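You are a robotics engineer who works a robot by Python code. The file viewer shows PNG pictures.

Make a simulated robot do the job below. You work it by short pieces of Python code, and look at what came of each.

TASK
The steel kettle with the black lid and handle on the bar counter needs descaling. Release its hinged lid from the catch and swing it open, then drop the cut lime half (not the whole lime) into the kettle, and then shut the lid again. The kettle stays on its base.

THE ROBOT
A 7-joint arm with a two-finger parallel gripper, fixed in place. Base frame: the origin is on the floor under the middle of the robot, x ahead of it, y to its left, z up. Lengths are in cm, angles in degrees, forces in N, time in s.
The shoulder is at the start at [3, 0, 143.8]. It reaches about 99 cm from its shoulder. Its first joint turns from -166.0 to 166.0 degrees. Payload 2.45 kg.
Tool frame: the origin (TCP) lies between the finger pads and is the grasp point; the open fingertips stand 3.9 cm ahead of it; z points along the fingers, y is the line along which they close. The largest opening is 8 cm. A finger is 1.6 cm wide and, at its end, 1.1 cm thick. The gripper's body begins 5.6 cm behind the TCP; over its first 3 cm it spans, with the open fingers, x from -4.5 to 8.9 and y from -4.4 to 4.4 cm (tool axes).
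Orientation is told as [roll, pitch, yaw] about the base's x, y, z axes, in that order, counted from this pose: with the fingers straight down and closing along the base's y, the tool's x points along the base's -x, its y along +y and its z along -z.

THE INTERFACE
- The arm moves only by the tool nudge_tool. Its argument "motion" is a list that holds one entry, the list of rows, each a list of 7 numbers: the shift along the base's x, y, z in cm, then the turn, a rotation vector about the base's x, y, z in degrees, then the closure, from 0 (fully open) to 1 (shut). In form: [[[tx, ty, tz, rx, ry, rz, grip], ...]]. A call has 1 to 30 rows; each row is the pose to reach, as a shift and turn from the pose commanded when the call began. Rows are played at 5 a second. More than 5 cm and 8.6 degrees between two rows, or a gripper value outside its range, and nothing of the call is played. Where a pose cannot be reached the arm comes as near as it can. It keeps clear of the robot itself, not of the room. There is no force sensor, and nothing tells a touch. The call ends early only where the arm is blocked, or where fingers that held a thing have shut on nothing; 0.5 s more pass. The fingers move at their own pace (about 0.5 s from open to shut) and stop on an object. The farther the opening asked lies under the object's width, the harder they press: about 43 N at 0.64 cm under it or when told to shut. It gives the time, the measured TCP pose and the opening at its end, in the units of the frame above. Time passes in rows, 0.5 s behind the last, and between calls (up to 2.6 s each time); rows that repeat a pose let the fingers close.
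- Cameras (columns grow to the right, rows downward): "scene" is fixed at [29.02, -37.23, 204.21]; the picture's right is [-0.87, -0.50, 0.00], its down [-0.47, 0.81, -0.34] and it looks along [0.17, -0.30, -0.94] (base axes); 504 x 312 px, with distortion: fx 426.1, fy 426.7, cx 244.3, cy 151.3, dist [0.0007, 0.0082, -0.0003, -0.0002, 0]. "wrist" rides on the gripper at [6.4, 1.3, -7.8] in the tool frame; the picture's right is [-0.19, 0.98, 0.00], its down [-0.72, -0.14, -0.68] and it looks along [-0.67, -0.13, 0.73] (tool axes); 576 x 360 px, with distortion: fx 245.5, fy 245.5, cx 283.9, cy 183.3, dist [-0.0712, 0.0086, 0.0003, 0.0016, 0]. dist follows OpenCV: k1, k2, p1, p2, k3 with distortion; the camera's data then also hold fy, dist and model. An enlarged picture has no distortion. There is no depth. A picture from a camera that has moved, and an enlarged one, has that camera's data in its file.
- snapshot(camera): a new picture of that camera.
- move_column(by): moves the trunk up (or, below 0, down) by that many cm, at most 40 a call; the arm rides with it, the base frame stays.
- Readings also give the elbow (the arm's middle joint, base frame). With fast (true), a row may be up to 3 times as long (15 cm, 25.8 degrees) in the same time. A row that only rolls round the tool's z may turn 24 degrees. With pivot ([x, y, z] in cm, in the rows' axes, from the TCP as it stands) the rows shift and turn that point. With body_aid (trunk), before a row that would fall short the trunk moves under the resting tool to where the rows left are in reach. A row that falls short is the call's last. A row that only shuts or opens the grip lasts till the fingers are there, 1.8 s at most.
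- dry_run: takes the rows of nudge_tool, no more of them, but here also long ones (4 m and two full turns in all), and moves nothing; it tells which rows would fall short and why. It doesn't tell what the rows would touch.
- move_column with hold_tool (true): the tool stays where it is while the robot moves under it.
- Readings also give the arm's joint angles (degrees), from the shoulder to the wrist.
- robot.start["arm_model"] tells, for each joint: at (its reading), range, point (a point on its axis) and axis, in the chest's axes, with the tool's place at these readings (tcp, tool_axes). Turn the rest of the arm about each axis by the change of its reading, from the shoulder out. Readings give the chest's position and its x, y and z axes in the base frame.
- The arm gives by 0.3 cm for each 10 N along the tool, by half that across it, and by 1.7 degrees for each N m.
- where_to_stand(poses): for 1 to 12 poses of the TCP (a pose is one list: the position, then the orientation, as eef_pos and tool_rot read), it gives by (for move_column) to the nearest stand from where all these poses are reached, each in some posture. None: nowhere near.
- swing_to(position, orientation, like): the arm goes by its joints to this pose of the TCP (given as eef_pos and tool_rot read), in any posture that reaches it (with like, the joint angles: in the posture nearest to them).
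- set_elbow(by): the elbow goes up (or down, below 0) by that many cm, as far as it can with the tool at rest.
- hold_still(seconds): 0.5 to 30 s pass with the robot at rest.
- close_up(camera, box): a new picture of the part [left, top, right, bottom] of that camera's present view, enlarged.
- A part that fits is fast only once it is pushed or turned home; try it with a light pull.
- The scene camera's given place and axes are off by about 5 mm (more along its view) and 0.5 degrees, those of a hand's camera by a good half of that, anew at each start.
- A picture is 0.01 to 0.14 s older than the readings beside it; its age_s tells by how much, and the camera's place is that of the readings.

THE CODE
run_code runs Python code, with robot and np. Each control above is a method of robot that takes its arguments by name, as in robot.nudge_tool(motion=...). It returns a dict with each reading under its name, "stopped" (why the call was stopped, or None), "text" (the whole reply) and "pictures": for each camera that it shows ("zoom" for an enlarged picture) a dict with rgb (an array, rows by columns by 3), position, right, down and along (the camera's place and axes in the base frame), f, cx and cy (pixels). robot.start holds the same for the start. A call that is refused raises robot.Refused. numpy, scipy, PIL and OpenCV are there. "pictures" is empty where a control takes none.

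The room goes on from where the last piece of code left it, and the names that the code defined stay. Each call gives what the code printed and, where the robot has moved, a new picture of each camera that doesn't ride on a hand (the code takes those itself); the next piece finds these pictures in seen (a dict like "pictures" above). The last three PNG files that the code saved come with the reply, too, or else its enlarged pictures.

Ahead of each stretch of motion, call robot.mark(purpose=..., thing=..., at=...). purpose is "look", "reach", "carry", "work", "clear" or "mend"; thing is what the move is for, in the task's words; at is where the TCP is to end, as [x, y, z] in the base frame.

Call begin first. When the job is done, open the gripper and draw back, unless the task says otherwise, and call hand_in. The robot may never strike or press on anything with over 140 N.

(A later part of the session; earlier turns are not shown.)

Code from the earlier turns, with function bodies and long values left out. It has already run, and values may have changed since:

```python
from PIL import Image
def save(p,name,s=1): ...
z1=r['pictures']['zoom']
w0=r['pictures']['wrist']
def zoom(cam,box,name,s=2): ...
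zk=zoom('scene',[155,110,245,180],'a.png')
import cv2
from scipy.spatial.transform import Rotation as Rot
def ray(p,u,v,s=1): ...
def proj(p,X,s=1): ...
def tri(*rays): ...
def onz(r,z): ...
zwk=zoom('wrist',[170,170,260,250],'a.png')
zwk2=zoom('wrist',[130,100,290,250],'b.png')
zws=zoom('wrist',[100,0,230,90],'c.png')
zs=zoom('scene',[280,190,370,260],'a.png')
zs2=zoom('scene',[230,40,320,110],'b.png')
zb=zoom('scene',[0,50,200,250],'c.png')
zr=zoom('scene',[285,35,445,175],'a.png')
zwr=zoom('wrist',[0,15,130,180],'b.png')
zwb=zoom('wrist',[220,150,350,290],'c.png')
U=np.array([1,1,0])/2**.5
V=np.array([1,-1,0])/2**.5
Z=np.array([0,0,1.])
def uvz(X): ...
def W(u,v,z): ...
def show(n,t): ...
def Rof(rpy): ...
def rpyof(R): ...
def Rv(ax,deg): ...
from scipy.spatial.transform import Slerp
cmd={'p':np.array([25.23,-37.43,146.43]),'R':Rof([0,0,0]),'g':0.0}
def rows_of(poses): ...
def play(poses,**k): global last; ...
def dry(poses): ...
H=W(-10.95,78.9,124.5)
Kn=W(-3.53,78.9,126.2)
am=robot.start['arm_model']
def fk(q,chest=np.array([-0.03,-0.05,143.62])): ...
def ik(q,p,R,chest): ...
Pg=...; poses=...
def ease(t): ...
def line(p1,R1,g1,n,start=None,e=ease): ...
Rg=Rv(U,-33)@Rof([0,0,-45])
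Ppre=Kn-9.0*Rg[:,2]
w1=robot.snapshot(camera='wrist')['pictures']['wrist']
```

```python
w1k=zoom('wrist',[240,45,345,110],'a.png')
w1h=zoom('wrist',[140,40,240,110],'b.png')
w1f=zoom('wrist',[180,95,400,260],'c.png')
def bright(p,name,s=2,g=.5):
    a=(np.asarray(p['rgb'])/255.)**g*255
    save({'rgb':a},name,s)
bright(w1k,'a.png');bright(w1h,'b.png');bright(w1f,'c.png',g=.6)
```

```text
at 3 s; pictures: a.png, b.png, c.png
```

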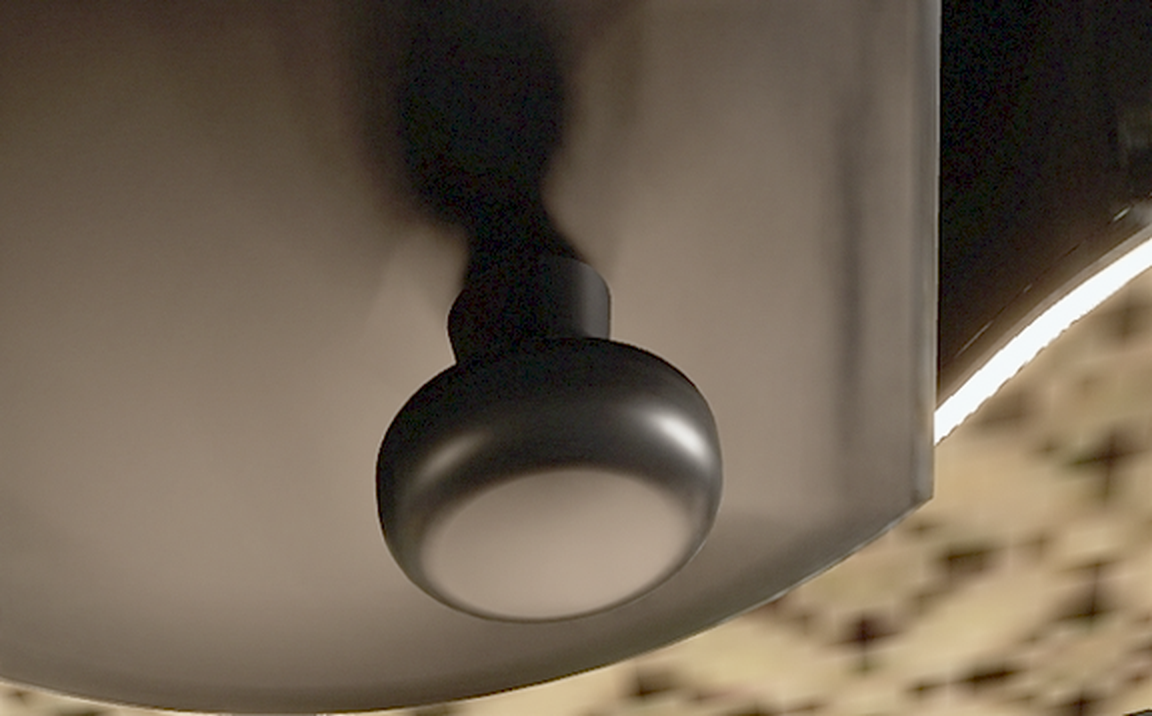

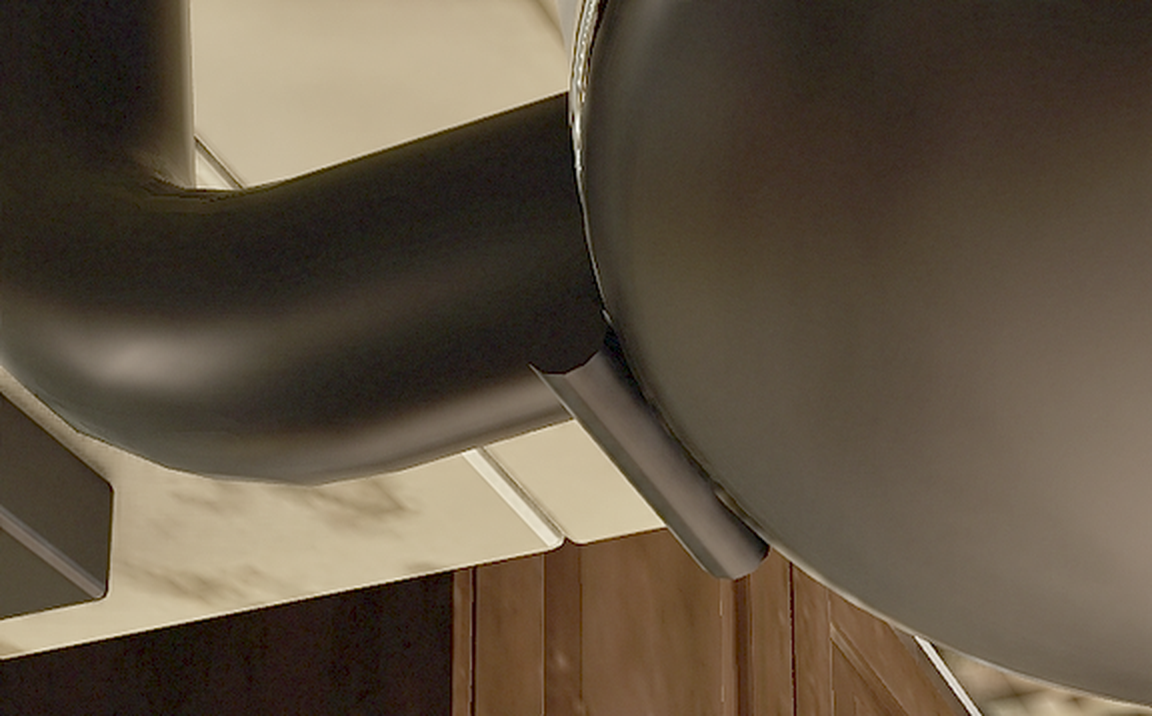

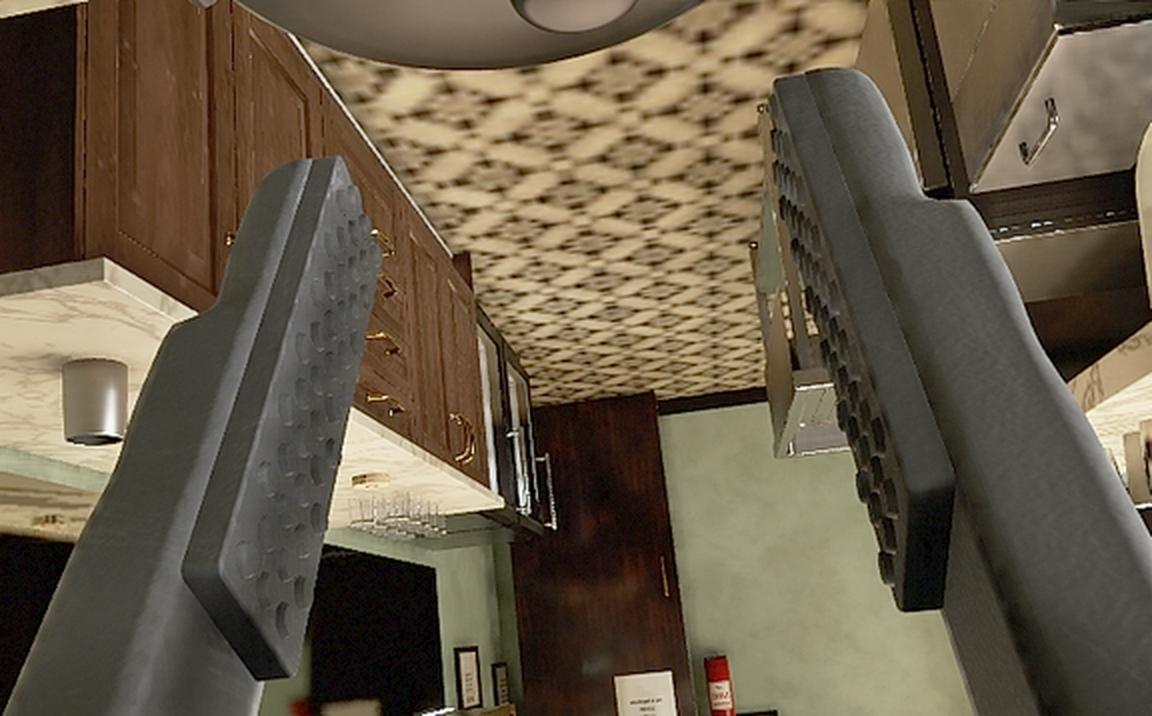

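```python
def toolpose(r): return np.array(r['eef_pos']),Rof(r['tool_rot'])
T0=toolpose(robot.start);T1=toolpose(last)
def intool(rr,T,y):
    o,d=rr;o=T[1].T@(o-T[0]);d=T[1].T@d
    return o+d*(y-o[1])/d[1]
print('left tip +x',intool(ray(w1f,340,156,2),T1,-2.395),'-x',intool(ray(w1f,380,250,2),T1,-2.395),'base',intool(ray(w1f,218,568,2),T1,-2.395),intool(ray(w1f,297,675,2),T1,-2.395))
print('right tip +x',intool(ray(w1f,776,79,2),T1,2.395))
print('open left tip',intool(ray(zwk2,586,132,2),T0,-4),intool(ray(zwk2,633,238,2),T0,-4),'base',intool(ray(zwk2,413,525,2),T0,-4),intool(ray(zwk2,499,633,2),T0,-4))
show('knob',tri(ray(zk,420,279,2),ray(zwk,491,543,2),ray(w1k,558,541,2)))
show('knob sc+w1',tri(ray(zk,420,279,2),ray(w1k,558,541,2)))
show('corner far',tri(ray(zk,270,205,2),ray(zwk,572,581,2),ray(w1k,932,497,2)))
show('corner near',tri(ray(zk,343,520,2),ray(zwk,714,404,2),ray(w1,653,20,2)))
show('spout',tri(ray(zk,141,400,2),ray(zwk,790,535,2),ray(w1,753,78,2)))
show('hinge near top',tri(ray(zk,765,296,2),ray(w1h,560,374,2)))
show('hinge far top',tri(ray(zk,733,185,2),ray(w1h,732,579,2)))
show('seam far',tri(ray(zs2,419,206,2),ray(zwk2,123,391,2),ray(w1h,567,541,2)))
a=(np.asarray(zk['rgb'])/255.)**.45*255
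save({'rgb':a[70:190,330:420]},'a.png',8);save({'rgb':a[100:200,160:260]},'b.png',8)
```

```text
left tip +x [ 0.5 -2.4  3. ] -x [-1.   -2.39  3.17] base [ 0.55 -2.39 -3.08] [-1.09 -2.39 -3.  ]
right tip +x [1.89 2.4  0.41]
open left tip [ 0.54 -4.    3.89] [-0.96 -4.    3.86] base [ 0.54 -4.   -2.16] [-0.94 -4.   -2.13]
knob [ 53.55 -58.3  126.72] uvz [ -3.36  79.09 126.72] [0.27, 0.11, 0.35]
knob sc+w1 [ 53.5  -58.21 126.92] uvz [ -3.33  78.99 126.92] [0.3, 0.3]
corner far [ 57.99 -58.73 124.63] uvz [ -0.52  82.54 124.63] [0.16, 0.14, 0.27]
corner near [ 52.59 -53.32 124.56] uvz [ -0.51  74.89 124.56] [0.19, 0.18, 0.34]
spout [ 58.14 -53.55 123.79] uvz [  3.24  78.98 123.79] [0.12, 0.02, 0.12]
hinge near top [ 47.58 -62.64 124.19] uvz [-10.65  77.94 124.19] [0.42, 0.42]
hinge far top [ 49.54 -64.56 124.23] uvz [-10.62  80.68 124.23] [0.38, 0.38]
seam far [ 55.91 -94.83 102.43] uvz [-27.52 106.59 102.43] [0.47, 0.1, 0.48]
at 3 s; pictures: a.png, b.png
```

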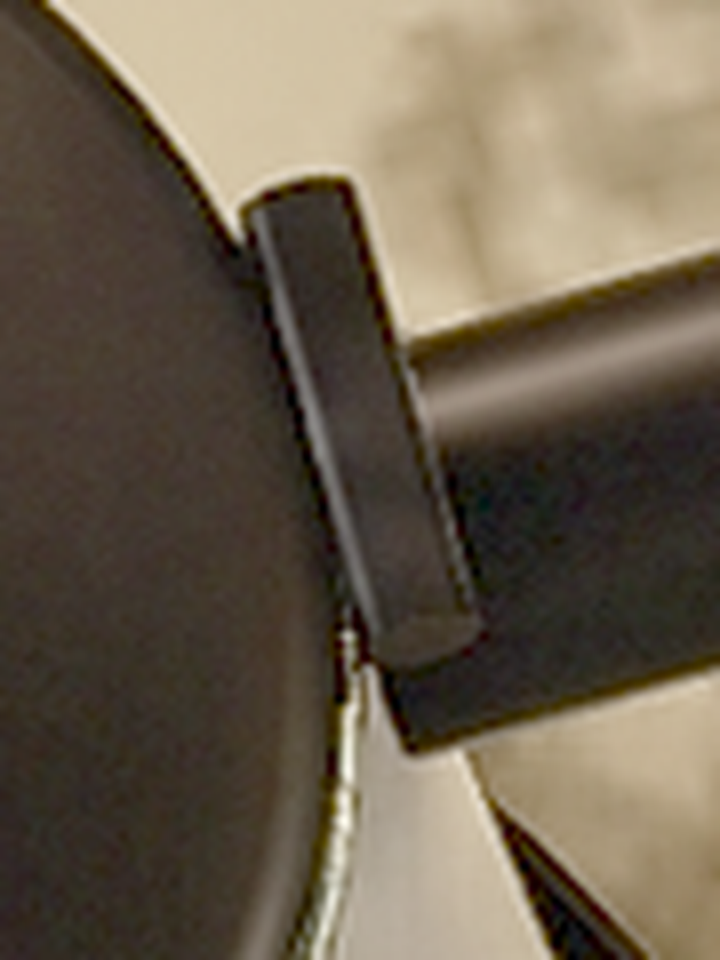

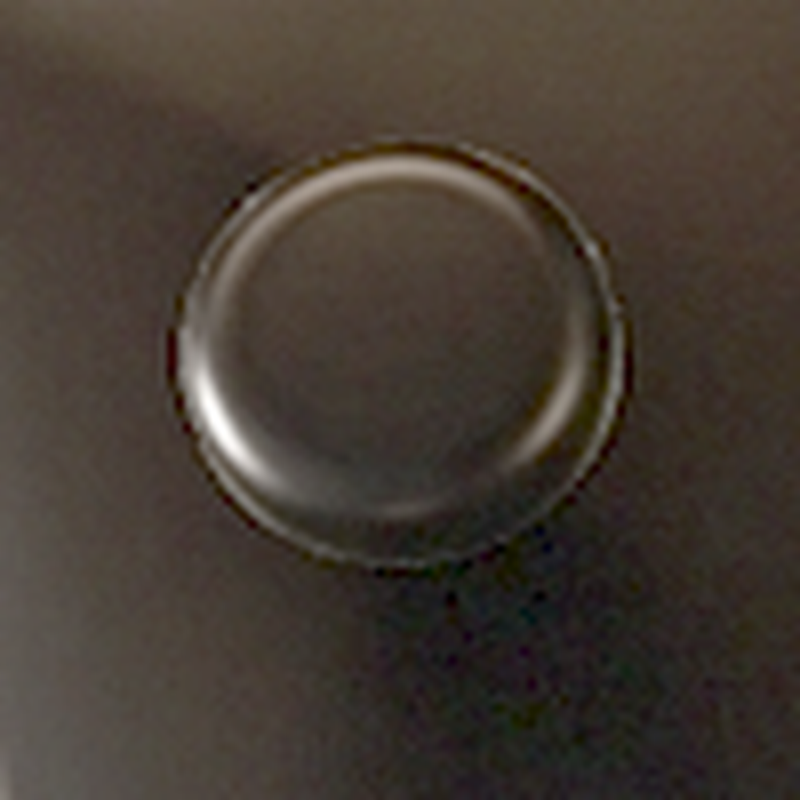

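```python
from scipy.optimize import least_squares
views={'w0':T0,'w1':T1}
obs=[] # (name, view, ray, sigma_deg)
def add(n,v,p,a,b,s=2,sig=.08): obs.append((n,v,ray(p,a,b,s),sig))
add('knob','s',zk,160+398/8-.5,100+330/8-.5,1,.03);add('knob','w0',zwk,491,543);add('knob','w1',w1k,558,541,sig=.12)
add('cf','s',zk,270,205,sig=.05);add('cf','w0',zwk,572,581);add('cf','w1',w1k,932,497,sig=.15)
add('cn','s',zk,343,520,sig=.05);add('cn','w0',zwk,714,404);add('cn','w1',w1,653,20,sig=.4)
add('sp','s',zk,141,400,sig=.1);add('sp','w0',zwk,790,535,sig=.2);add('sp','w1',w1,753,78,sig=.5)
add('hn','s',zk,330+425/8-.5,70+640/8-.5,1,.03);add('hn','w1',w1h,566,335,sig=.15)
add('hf','s',zk,330+298/8-.5,70+200/8-.5,1,.03);add('hf','w1',w1h,733,545,sig=.15)
add('c_seamfar','s',zs2,419,206,sig=.04);add('c_seamfar','w0',zwk2,123,391);add('c_seamfar','w1',w1h,567,541)
add('c_seamnear','s',zs,508,485,sig=.03);add('c_seamnear','w0',zws,566,115,sig=.05)
add('c_mark','s',zs,245,328,sig=.08);add('c_mark','w0',zws,705,455,sig=.15)
add('c_bf','s',zb,571,497,sig=.15);add('c_bf','w0',zwb,502,55,sig=.3)
add('bill','s',zr,275,184,sig=.04);add('bill','w0',zwr,424,609);add('bill','w1',w1,223,187,sig=.2)
add('hfoot','s',zr,420,220,sig=.1);add('hfoot','w0',zwr,220,565,sig=.15);add('hfoot','w1',w1,80,241,sig=.3)
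add('blc','s',zb,511,436,sig=.1);add('blc','w0',zwb,497,298,sig=.1)
fobs=[] # (view, ray, sy, sx, tip?, width)
def addf(v,p,a,b,sy,sx,tip,w,sig=.2,s=2): fobs.append((v,ray(p,a,b,s),sy,sx,tip,w,sig))
addf('w1',w1f,340,156,-1,1,1,4.79);addf('w1',w1f,380,255,-1,-1,1,4.79,.4);addf('w1',w1f,218,568,-1,1,0,4.79);addf('w1',w1f,297,675,-1,-1,0,4.79)
addf('w1',w1f,776,79,1,1,1,4.79);addf('w1',w1f,912,497,1,1,0,4.79,.4);addf('w1',w1f,897,607,1,-1,0,4.79)
addf('w0',zwk2,586,132,-1,1,1,8.01);addf('w0',zwk2,633,238,-1,-1,1,8.01);addf('w0',zwk2,413,525,-1,1,0,8.01);addf('w0',zwk2,499,633,-1,-1,0,8.01)
addf('w0',w0,729,198,1,1,1,8.01,.3);addf('w0',w0,808,414,1,-1,0,8.01,.3)
def cray(v,rr,x=None):
    x=BA['x'] if x is None else x
    o,d=rr
    if v=='s': return o+x[0:3],Rot.from_rotvec(np.radians(x[3:6])).apply(d)
    P,R=views[v]
    o=o+R@x[6:9]; d=Rot.from_rotvec(np.radians(R@x[9:12])).apply(d)
    if v in BA['vi']:
        i=BA['vi'][v]; Q=Rot.from_rotvec(np.radians(x[i+3:i+6])); o=P+x[i:i+3]+Q.apply(o-P); d=Q.apply(d)
    return o,d
def tray(v,rr,x=None):
    x=BA['x'] if x is None else x
    P,R=views[v];o,d=rr
    return R.T@(o-P)+x[6:9],Rot.from_rotvec(np.radians(x[9:12])).apply(R.T@d)
BA={}
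def bundle():
    names=sorted({o[0] for o in obs}); vs=list(views)
    BA['vi']={v:16+7*i for i,v in enumerate(vs)}; n0=16+7*len(vs)
    pi={n:n0+3*i for i,n in enumerate(names)}
    x0=np.zeros(n0+3*len(names)); x0[12:16]=[103.3,.75,6,0]
    for v in vs:x0[BA['vi'][v]+6]=3
    for n in names:x0[pi[n]:pi[n]+3]=tri(*[o[2] for o in obs if o[0]==n])[0]
    def f(x):
        r=[x[0:3]/[.5,.5,.8],x[3:6]/.4,x[6:9]/.3,x[9:12]/.3,[(x[13]-.76)/.05,(x[15]-.03)/.05]]
        for v in vs:i=BA['vi'][v];r+=[x[i:i+3]/.05,x[i+3:i+6]/.12,[(x[i+6]-3)/5]]
        for n,v,rr,sig in obs:
            o,d=cray(v,rr,x);e=x[pi[n]:pi[n]+3]-o;r.append(np.degrees(np.cross(e/np.linalg.norm(e),d))/sig)
        for n in names:
            if n.startswith('c_'):r.append([(x[pi[n]+2]-x[12])/.1])
        for v,rr,sy,sx,tip,w,sig in fobs:
            o,d=tray(v,rr,x);e=np.array([sx*x[13],sy*(w/2+x[15]),x[BA['vi'][v]+6]-(0 if tip else x[14])])-o
            r.append(np.degrees(np.cross(e/np.linalg.norm(e),d))/sig)
        return np.concatenate(r)
    s=least_squares(f,x0,loss='soft_l1');x=s.x;BA['x']=x
    sd=np.sqrt(np.diag(np.linalg.inv(s.jac.T@s.jac)))
    print('cost',s.cost,'scene',x[:6],'wrist',x[6:12],sd[6:12],'counter,halfw,len,gap',x[12:16],sd[12:16])
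    for v in vs:i=BA['vi'][v];print(v,x[i:i+7])
    BA['pts']={n:x[pi[n]:pi[n]+3] for n in names}
    for n in names:print(n,uvz(BA['pts'][n]),sd[pi[n]:pi[n]+3])
bundle()
```

```text
cost 9.05853580194293 scene [ 0.24 -0.2  -0.11 -0.04 -0.32 -0.03] wrist [ 0.11 -0.18 -0.02  0.07 -0.07 -0.15] [0.1  0.04 0.25 0.16 0.17 0.18] counter,halfw,len,gap [102.46   0.74   5.89   0.08] [0.52 0.02 0.1  0.05]
w0 [ 0.01  0.01  0.01 -0.04 -0.03  0.06  3.62]
w1 [-0.01 -0.01 -0.01  0.02  0.01 -0.01  2.69]
bill [-37.75  97.55 106.52] [0.17 0.48 0.5 ]
blc [  7.97  74.97 118.52] [0.35 0.2  0.47]
c_bf [  6.97  74.24 102.47] [0.38 0.29 0.53]
c_mark [-22.13  61.87 102.47] [0.17 0.24 0.53]
c_seamfar [-27.52 107.05 102.46] [0.25 0.51 0.52]
c_seamnear [-27.48  56.12 102.47] [0.15 0.21 0.53]
cf [ -0.37  83.5  124.03] [0.25 0.23 0.33]
cn [ -0.35  75.77 123.78] [0.23 0.2  0.37]
hf [-10.68  81.25 123.62] [0.15 0.24 0.32]
hfoot [-41.27  88.7  115.83] [0.17 0.48 0.46]
hn [-10.7   78.46 123.59] [0.14 0.23 0.32]
knob [ -3.29  79.81 126.31] [0.19 0.21 0.3 ]
sp [  3.55  80.03 122.96] [0.35 0.25 0.52]
at 3 s; pictures: none, as the robot has not moved
```

```python
import inspect
def bundle(verbose=True):
    names=sorted({o[0] for o in obs}); vs=list(views)
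    BA['vi']={v:16+7*i for i,v in enumerate(vs)}; n0=16+7*len(vs)
    pi={n:n0+3*i for i,n in enumerate(names)}
    x0=np.zeros(n0+3*len(names)); x0[12:16]=[103.3,.75,6,0]
    for v in vs:x0[BA['vi'][v]+6]=3
    for n in names:x0[pi[n]:pi[n]+3]=tri(*[o[2] for o in obs if o[0]==n])[0]
    def f(x):
        r=[x[0:3]/[.5,.5,.8],x[3:6]/.4,x[6:9]/.3,x[9:12]/.3,[(x[13]-.76)/.05,(x[15]-.03)/.05,(x[BA['vi']['w0']+6]-3.85)/.06]]
        for v in vs:i=BA['vi'][v];r+=[x[i:i+3]/.05,x[i+3:i+6]/.12,[(x[i+6]-3)/5]]
        for n,v,rr,sig in obs:
            o,d=cray(v,rr,x);e=x[pi[n]:pi[n]+3]-o;r.append(np.degrees(np.cross(e/np.linalg.norm(e),d))/sig)
        for n in names:
            if n.startswith('c_'):r.append([(x[pi[n]+2]-x[12])/.1])
        for v,rr,sy,sx,tip,w,sig in fobs:
            o,d=tray(v,rr,x);e=np.array([sx*x[13],sy*(w/2+x[15]),x[BA['vi'][v]+6]-(0 if tip else x[14])])-o
            r.append(np.degrees(np.cross(e/np.linalg.norm(e),d))/sig)
        return np.concatenate(r)
    s=least_squares(f,x0,loss='soft_l1');x=s.x;BA['x']=x
    sd=np.sqrt(np.diag(np.linalg.inv(s.jac.T@s.jac)))
    print('cost',s.cost,'scene',x[:6],'wrist',x[6:12],sd[6:12],'counter,halfw,len,gap',x[12:16],sd[12:16])
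    for v in vs:i=BA['vi'][v];print(v,x[i:i+7])
    BA['pts']={n:x[pi[n]:pi[n]+3] for n in names}
    for n in names:print(n,uvz(BA['pts'][n]),sd[pi[n]:pi[n]+3])
bundle()
def ccam(v,p):
    q=dict(p)
    for k in('right','down','along'): q['position'],q[k]=cray(v,(np.array(p['position']),np.array(p[k])))
    return q
def circ(c,r,n=60,a=U,b=V): t=np.linspace(0,2*np.pi,n); return c+r*(np.outer(np.cos(t),a)+np.outer(np.sin(t),b))
def overlay(v,p,curves,name,s=2,g=.55):
    a=((np.asarray(p['rgb'])/255.)**g*255).astype('uint8'); a=cv2.resize(a,None,fx=s,fy=s,interpolation=cv2.INTER_CUBIC)
    cols=[(255,0,0),(0,255,0),(0,200,255),(255,255,0),(255,0,255)]
    for i,c in enumerate(curves): cv2.polylines(a,[np.round(proj(ccam(v,p),c,s)).astype(np.int32)],False,cols[i%5],1,cv2.LINE_AA)
    Image.fromarray(a).save(name)
k=BA['pts']['knob']
cs=[circ(k,.8),circ(k-.35*Z,1.2),circ(k-.7*Z,1.2),circ(k-1.75*Z,.58)]
overlay('w1',w1k,cs,'a.png');overlay('w0',zwk,cs,'b.png')
```

```text
cost 9.313827929989838 scene [ 0.23 -0.21 -0.11 -0.03 -0.33 -0.03] wrist [ 0.16 -0.17  0.12  0.08 -0.09 -0.15] [0.08 0.03 0.16 0.16 0.17 0.18] counter,halfw,len,gap [102.28   0.74   5.93   0.1 ] [0.46 0.02 0.09 0.04]
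w0 [ 0.01  0.01  0.01 -0.05 -0.05  0.06  3.84]
w1 [-0.01 -0.01 -0.01  0.03  0.01 -0.01  2.91]
bill [-37.82  97.64 106.34] [0.17 0.46 0.43]
blc [  8.    75.05 118.31] [0.34 0.21 0.38]
c_bf [  6.99  74.29 102.28] [0.38 0.29 0.46]
c_mark [-22.16  61.9  102.28] [0.17 0.24 0.46]
c_seamfar [-27.56 107.16 102.27] [0.24 0.49 0.45]
c_seamnear [-27.52  56.14 102.28] [0.15 0.21 0.46]
cf [ -0.36  83.58 123.86] [0.23 0.22 0.23]
cn [ -0.34  75.84 123.59] [0.21 0.19 0.26]
hf [-10.7   81.33 123.44] [0.14 0.23 0.21]
hfoot [-41.34  88.78 115.66] [0.17 0.46 0.4 ]
hn [-10.71  78.53 123.42] [0.13 0.22 0.21]
knob [ -3.29  79.89 126.13] [0.18 0.21 0.19]
sp [  3.57  80.11 122.78] [0.34 0.25 0.45]
at 3 s; pictures: a.png, b.png
```

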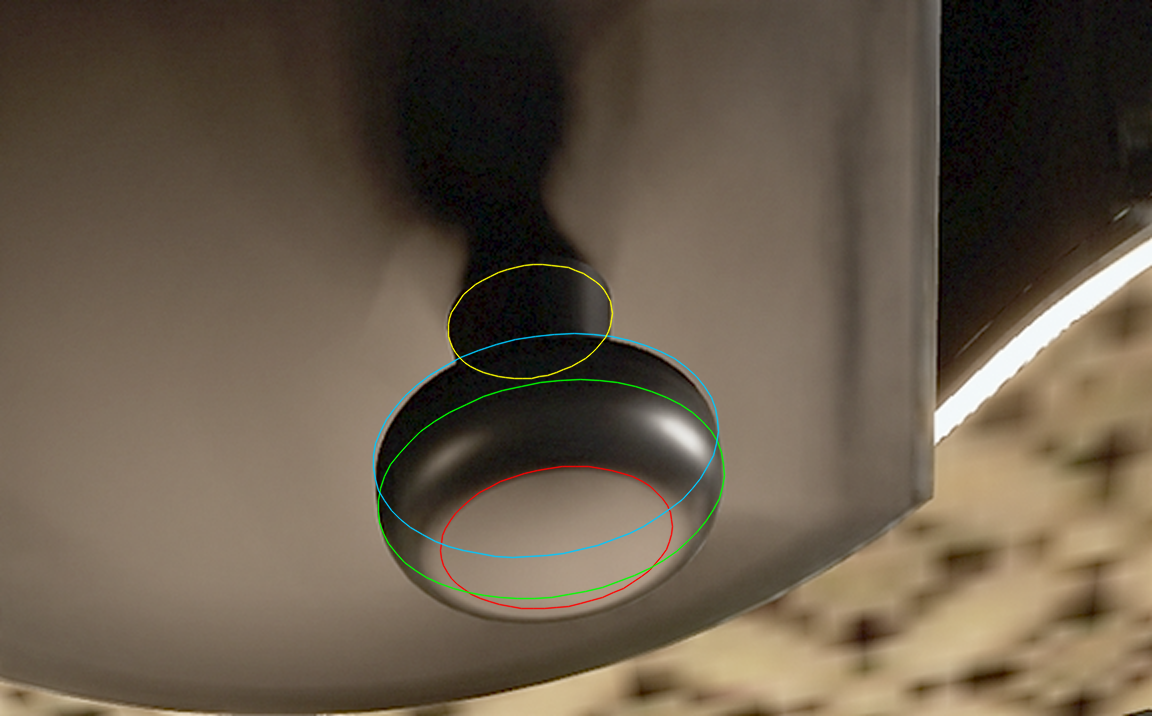

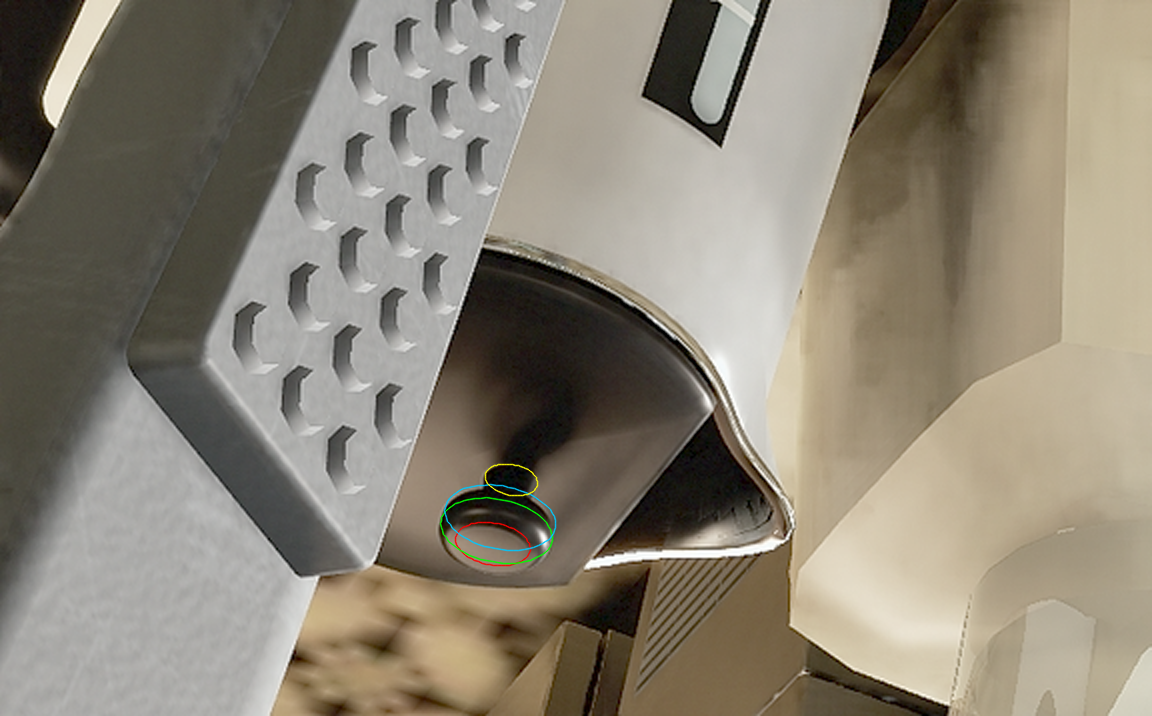

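```python
Pg=W(-3.33,79.17,127.03)
robot.mark(purpose='reach',thing='kettle lid',at=[float(x) for x in Pg])
r=play(line(Pg-1.0*Rg[:,2],Rg,.59,5))
views['w2']=toolpose(r)
w2=robot.snapshot(camera='wrist')['pictures']['wrist']; 
w2k=zoom('wrist',[225,105,350,180],'b.png')
w2h=zoom('wrist',[110,105,215,175],'c.png')
BA['vi'].pop('w2',None)
hn,hf=BA['pts']['hn'],BA['pts']['hf']
bright(w2,'a.png',g=.7)
overlay('w2',w2k,cs,'b.png');overlay('w2',w2h,[circ(hn,.33,b=Z),circ(hf,.33,b=Z)],'c.png')
```

```text
time_s: 4.9
eef_pos: [53.23, -58.06, 127.89]
tool_rot: [-0.2, -32.9, -44.8]
width: 3.44
joint angles: [45.4, 51.9, -7.2, 77.9, 23.3, 18.6, -23.4]
elbow: [26.82, -24.75, 165.55]
joints allow a turn about the tool's z of: [220.0, -210.0]
trunk travel left (down, up): [-46.6, 7.4]
chest position: [-0.03, -0.06, 143.62]
chest axes: [[1.0, 0.0002, -0.0002], [-0.0002, 1.0, 0.0001], [0.0002, -0.0001, 1.0]]
cmd [ 53.24 -57.95 127.87] [  0. -33. -45.] meas uvz [ -3.42  78.69 127.89] cmd uvz [ -3.33  78.63 127.87]
at 5 s; pictures: scene, a.png, b.png, c.png
```

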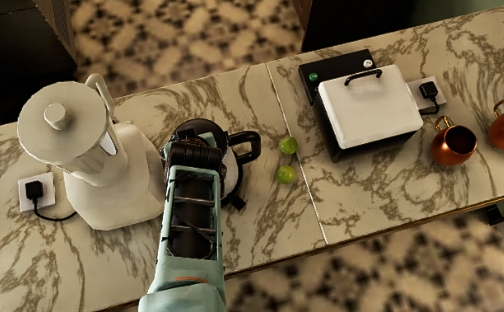

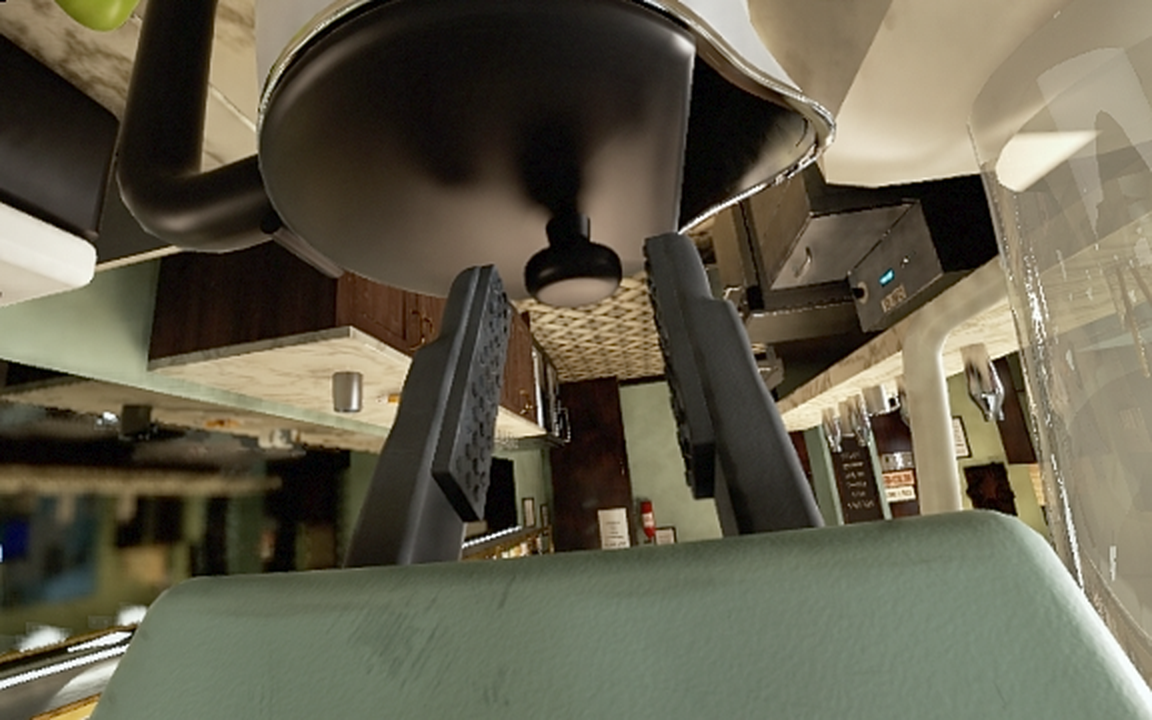

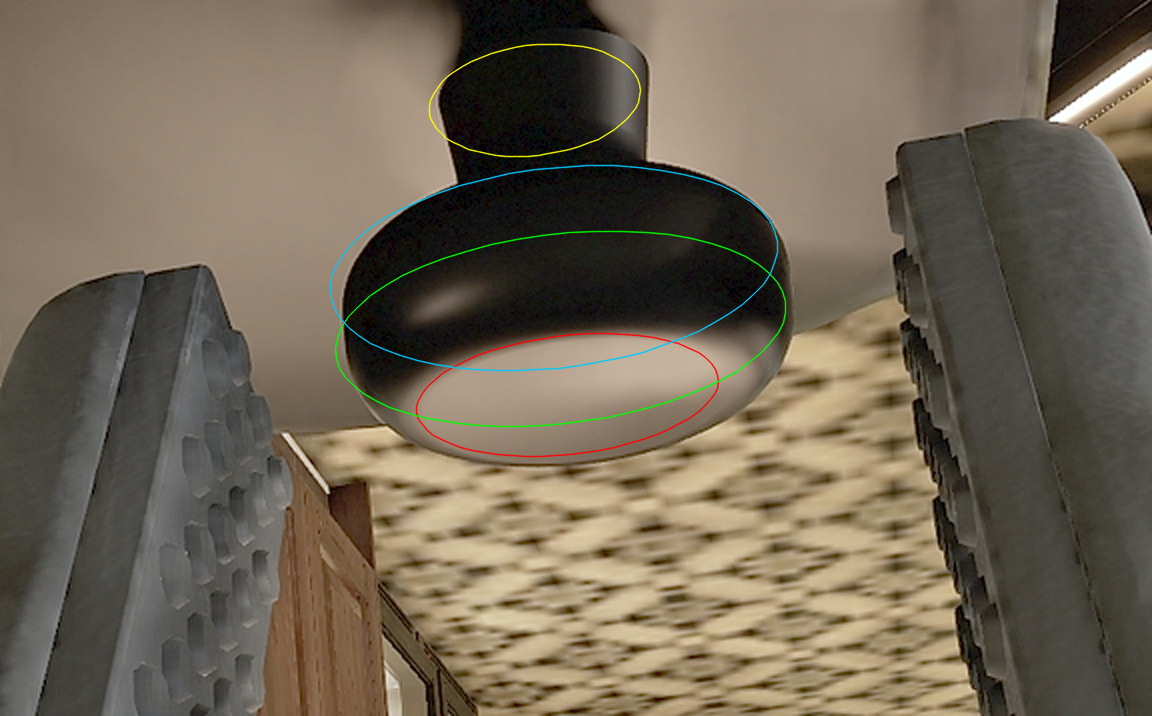

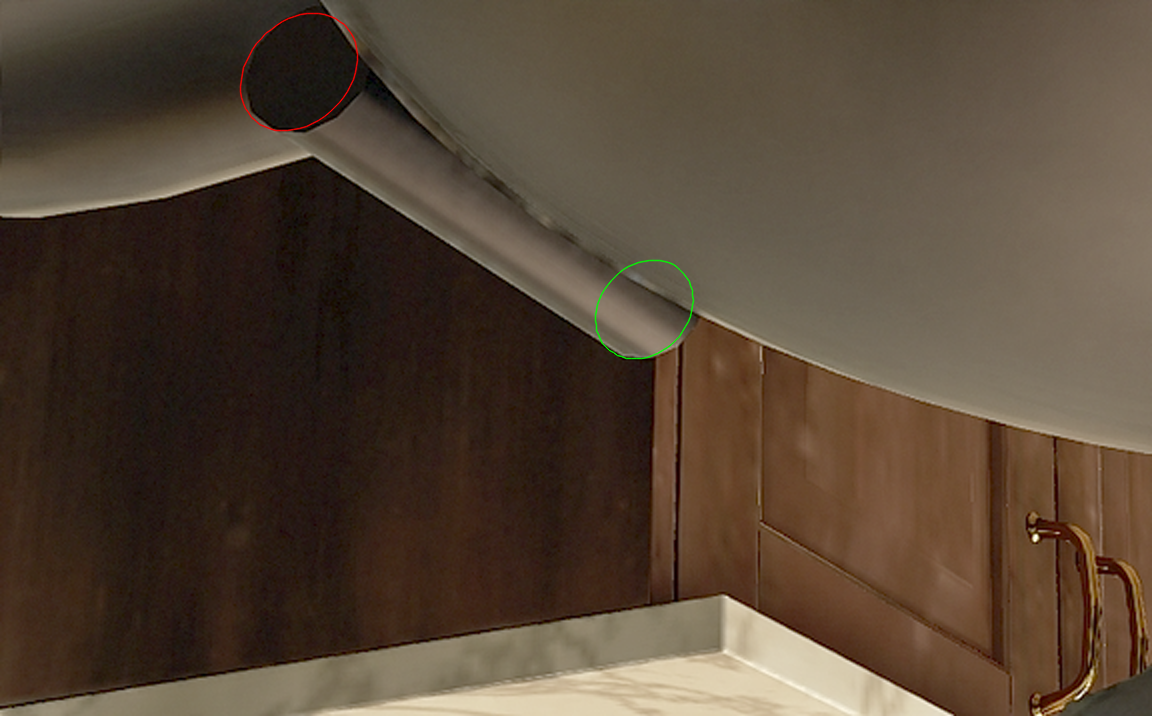

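```python
add('knob','w2',w2k,574,396,sig=.12);add('hn','w2',w2h,305,70,sig=.15);add('hf','w2',w2h,649,307,sig=.15);add('cn','w2',w2,694,40,sig=.4)
addf('w2',w2k,205,265,-1,1,1,3.44);addf('w2',w2k,899,146,1,1,1,3.44)
addf('w2',w2,446,470,-1,1,0,3.44,.4);addf('w2',w2,483,520,-1,-1,0,3.44,.4)
bundle()
P,R=views['w2'];print('knob centre in tool',R.T@(BA['pts']['knob']-.5*Z-P))
```

```text
cost 18.777220187557692 scene [ 0.27 -0.22 -0.14 -0.05 -0.32 -0.02] wrist [ 0.12 -0.19  0.17  0.11 -0.08 -0.17] [0.08 0.03 0.16 0.15 0.16 0.18] counter,halfw,len,gap [102.25   0.74   5.92   0.08] [0.38 0.02 0.09 0.04]
w0 [ 0.01  0.01  0.01 -0.05 -0.04  0.05  3.84]
w1 [ 0.    0.   -0.01  0.04  0.    0.01  2.92]
w2 [-0.01 -0.01  0.    0.    0.   -0.01  2.71]
bill [-37.82  97.7  106.32] [0.15 0.39 0.38]
blc [  8.    75.1  118.26] [0.31 0.19 0.35]
c_bf [  6.97  74.33 102.26] [0.35 0.28 0.39]
c_mark [-22.18  61.95 102.26] [0.17 0.22 0.39]
c_seamfar [-27.57 107.22 102.25] [0.21 0.41 0.38]
c_seamnear [-27.53  56.19 102.26] [0.14 0.18 0.39]
cf [ -0.37  83.63 123.82] [0.19 0.19 0.18]
cn [ -0.33  75.9  123.51] [0.18 0.16 0.21]
hf [-10.7   81.38 123.43] [0.1  0.18 0.14]
hfoot [-41.35  88.83 115.64] [0.16 0.41 0.37]
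hn [-10.71  78.58 123.41] [0.1  0.17 0.14]
knob [ -3.29  79.93 126.11] [0.13 0.16 0.12]
sp [  3.57  80.16 122.73] [0.31 0.23 0.42]
knob centre in tool [0.2  0.13 2.59]
at 5 s; pictures: none, as the robot has not moved
```

```python
Pg=cmd['p']+0.75*Rg[:,2]+0.09*U
robot.mark(purpose='reach',thing='kettle lid',at=[float(x) for x in Pg])
r=play(line(Pg,Rg,.59,2)+[(Pg,Rg,.78),(Pg,Rg,.78)])
views['w3']=toolpose(r)
w3=robot.snapshot(camera='wrist')['pictures']['wrist']; bright(w3,'a.png',g=.7)
w3k=zoom('wrist',[225,105,350,180],'b.png');overlay('w3',w3k,cs,'b.png')
```

```text
time_s: 7.0
eef_pos: [53.9, -58.02, 127.16]
tool_rot: [0.2, -32.9, -44.9]
width: 2.39
joint angles: [45.4, 53.1, -6.9, 76.6, 23.4, 18.9, -23.2]
elbow: [26.77, -24.89, 165.15]
joints allow a turn about the tool's z of: [220.0, -210.0]
trunk travel left (down, up): [-46.6, 7.4]
chest position: [-0.04, -0.06, 143.62]
chest axes: [[1.0, 0.0, -0.0004], [0.0, 1.0, 0.0001], [0.0004, -0.0001, 1.0]]
cmd [ 53.59 -58.18 127.24] [  0. -33. -45.] meas uvz [ -2.91  79.14 127.16] cmd uvz [ -3.24  79.03 127.24]
at 7 s; pictures: scene, a.png, b.png
```

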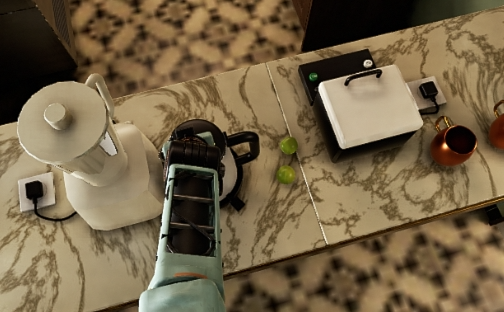

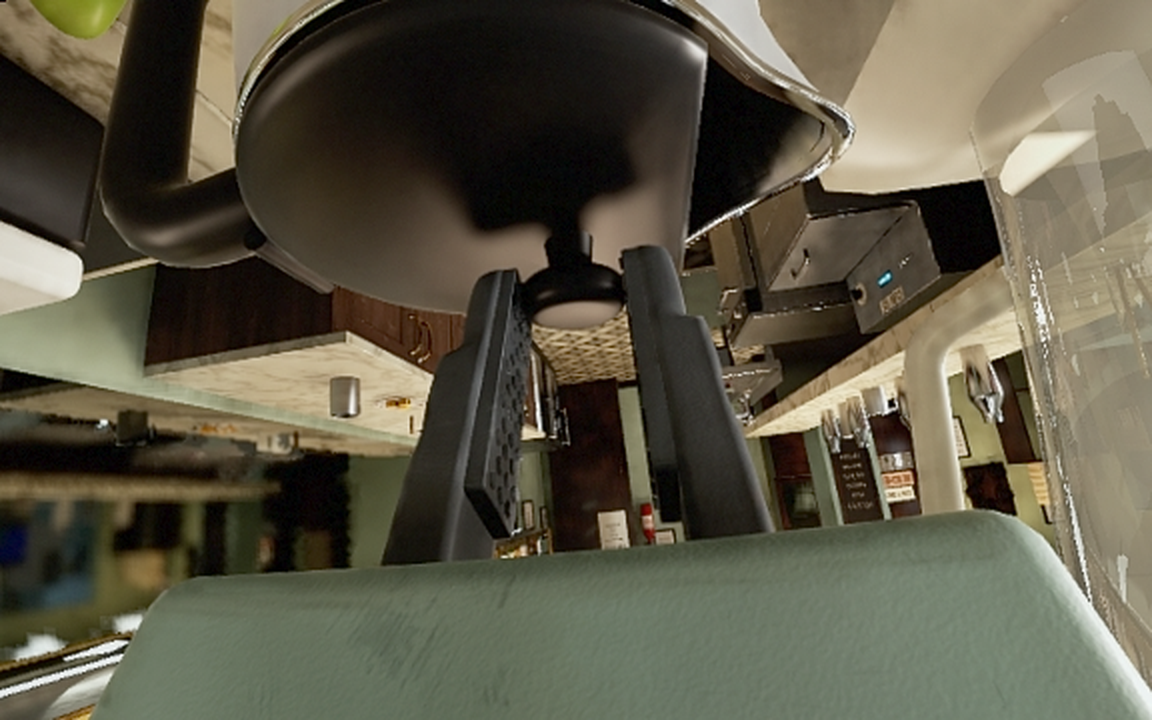

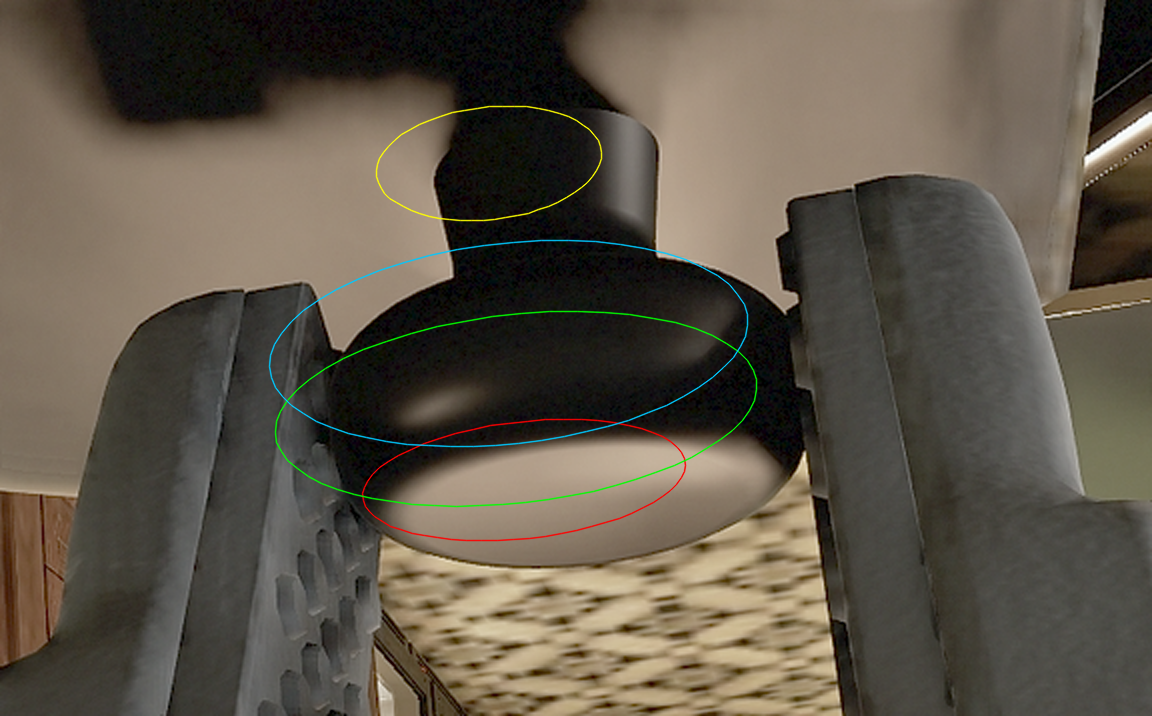

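```python
z1b=zoom('scene',[150,100,310,230],'a.png')
def shift(a,b,box,m=8):
    x0,y0,x1,y1=box
    A=cv2.resize(cv2.cvtColor(np.asarray(a['rgb']).astype('uint8'),cv2.COLOR_RGB2GRAY),None,fx=4,fy=4,interpolation=cv2.INTER_CUBIC)
    B=cv2.resize(cv2.cvtColor(np.asarray(b['rgb']).astype('uint8'),cv2.COLOR_RGB2GRAY),None,fx=4,fy=4,interpolation=cv2.INTER_CUBIC)
    res=cv2.matchTemplate(B[(y0-m)*4:(y1+m)*4,(x0-m)*4:(x1+m)*4],A[y0*4:y1*4,x0*4:x1*4],cv2.TM_CCOEFF_NORMED)
    _,mx,_,l=cv2.minMaxLoc(res);return (l[0]/4-m,l[1]/4-m,round(mx,2))
print('handle px (0.085cm each)',shift(z1,z1b,(285,68,332,125)),'lime',shift(z1,z1b,(365,80,420,140)))
```

```text
handle px (0.085cm each) (-3.5, 1.0, 0.98) lime (0.0, 0.0, 1.0)
at 7 s; pictures: a.png
```

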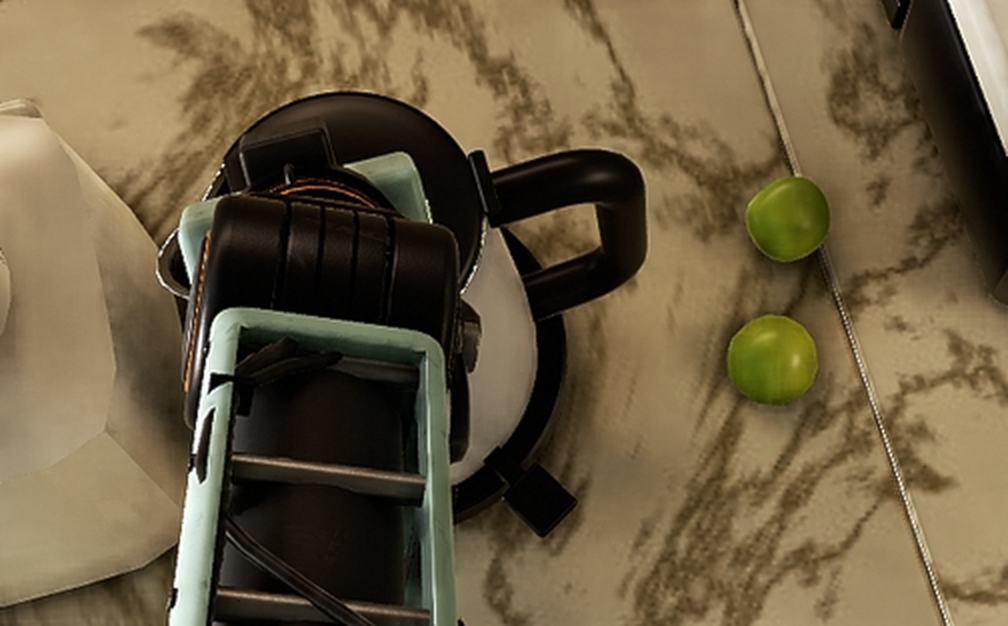

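```python
def kcheck(name='a.png'):
    z=zoom('scene',[150,100,310,230],name)
    print('handle',shift(z1,z,(285,68,332,125)),'low handle',shift(z1,z,(268,128,315,162)),'lever',shift(z1,z,(250,230,295,270)),'base rim',shift(z1,z,(276,165,290,205),3),'body foot',shift(z1,z,(258,170,275,205),3))
    return z
z=kcheck()
a=np.hstack([np.asarray(z1['rgb'])[60:280,215:345],np.asarray(z['rgb'])[60:280,215:345]]);bright({'rgb':a},'a.png',4,.6)
```

```text
handle (-3.5, 1.0, 0.98) low handle (-0.5, 0.0, 0.97) lever (-1.75, 1.5, 0.98) base rim (0.0, 0.0, 1.0) body foot (-2.75, 1.5, 0.99)
at 7 s; pictures: a.png
```

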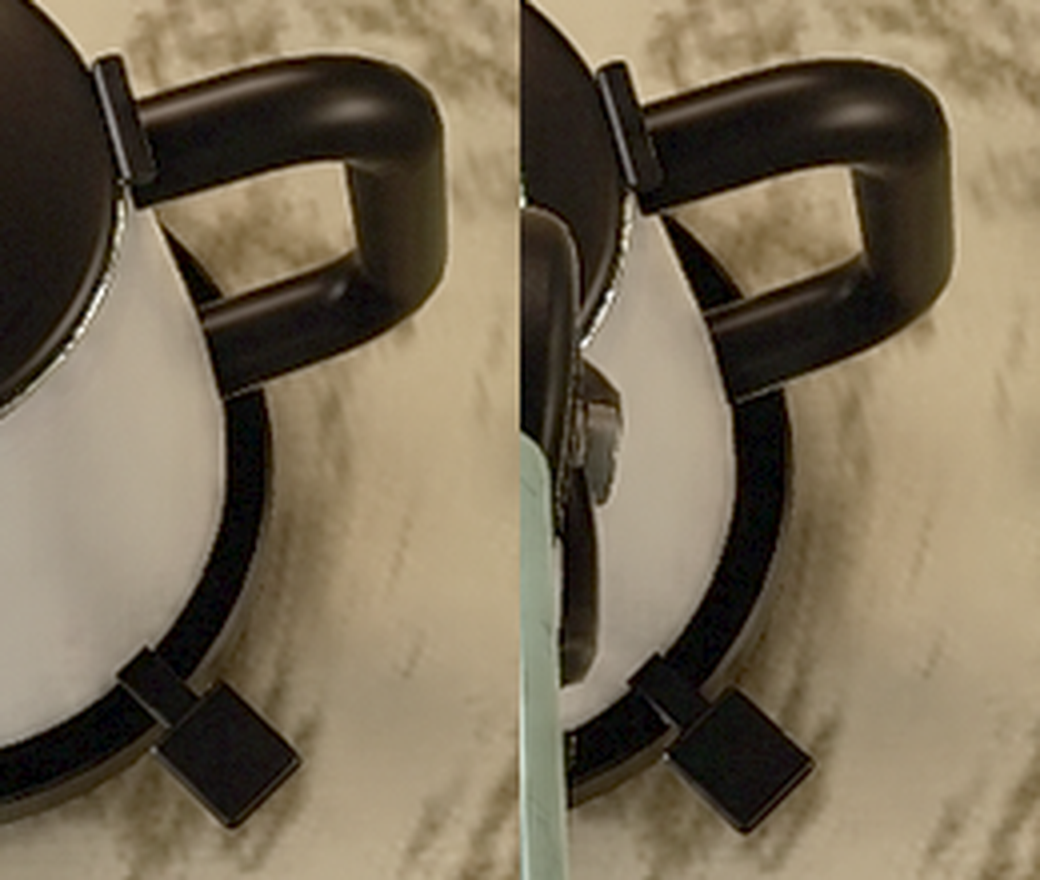

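```python
H=W(-10.68,79.95,123.43)
def lidpose(a,g=.78): return (H+Rv(V,a)@(Pg-H),Rv(V,a)@Rg,g)
robot.mark(purpose='work',thing='kettle lid',at=[float(x) for x in lidpose(95)[0]])
r=play([lidpose(a) for a in (1,2.5,4.5,7,9.5,12)])
views['w4']=toolpose(r)
w4=robot.snapshot(camera='wrist')['pictures']['wrist']; bright(w4,'b.png',g=.7)
z=kcheck()
```

```text
time_s: 8.7
eef_pos: [53.09, -58.72, 128.64]
tool_rot: [14.3, -32.2, -52.7]
width: 2.39
joint angles: [56.9, 52.6, 5.9, 75.5, 28.7, 23.1, -29.8]
elbow: [22.27, -28.92, 165.15]
joints allow a turn about the tool's z of: [220.0, -200.0]
trunk travel left (down, up): [-46.6, 7.4]
chest position: [0.02, -0.09, 143.62]
chest axes: [[1.0, -0.0003, -0.0005], [0.0003, 1.0, 0.0004], [0.0005, -0.0004, 1.0]]
cmd [ 52.92 -58.85 128.7 ] [ 14.22 -32.19 -52.69] meas uvz [ -3.98  79.06 128.64] cmd uvz [ -4.19  79.03 128.7 ]
handle (-2.75, 1.5, 0.69) low handle (7.0, -3.75, 0.63) lever (8.0, 8.0, 0.44) base rim (-3.0, 3.0, 0.25) body foot (-3.0, 2.25, 0.03)
at 9 s; pictures: scene, b.png, a.png
```

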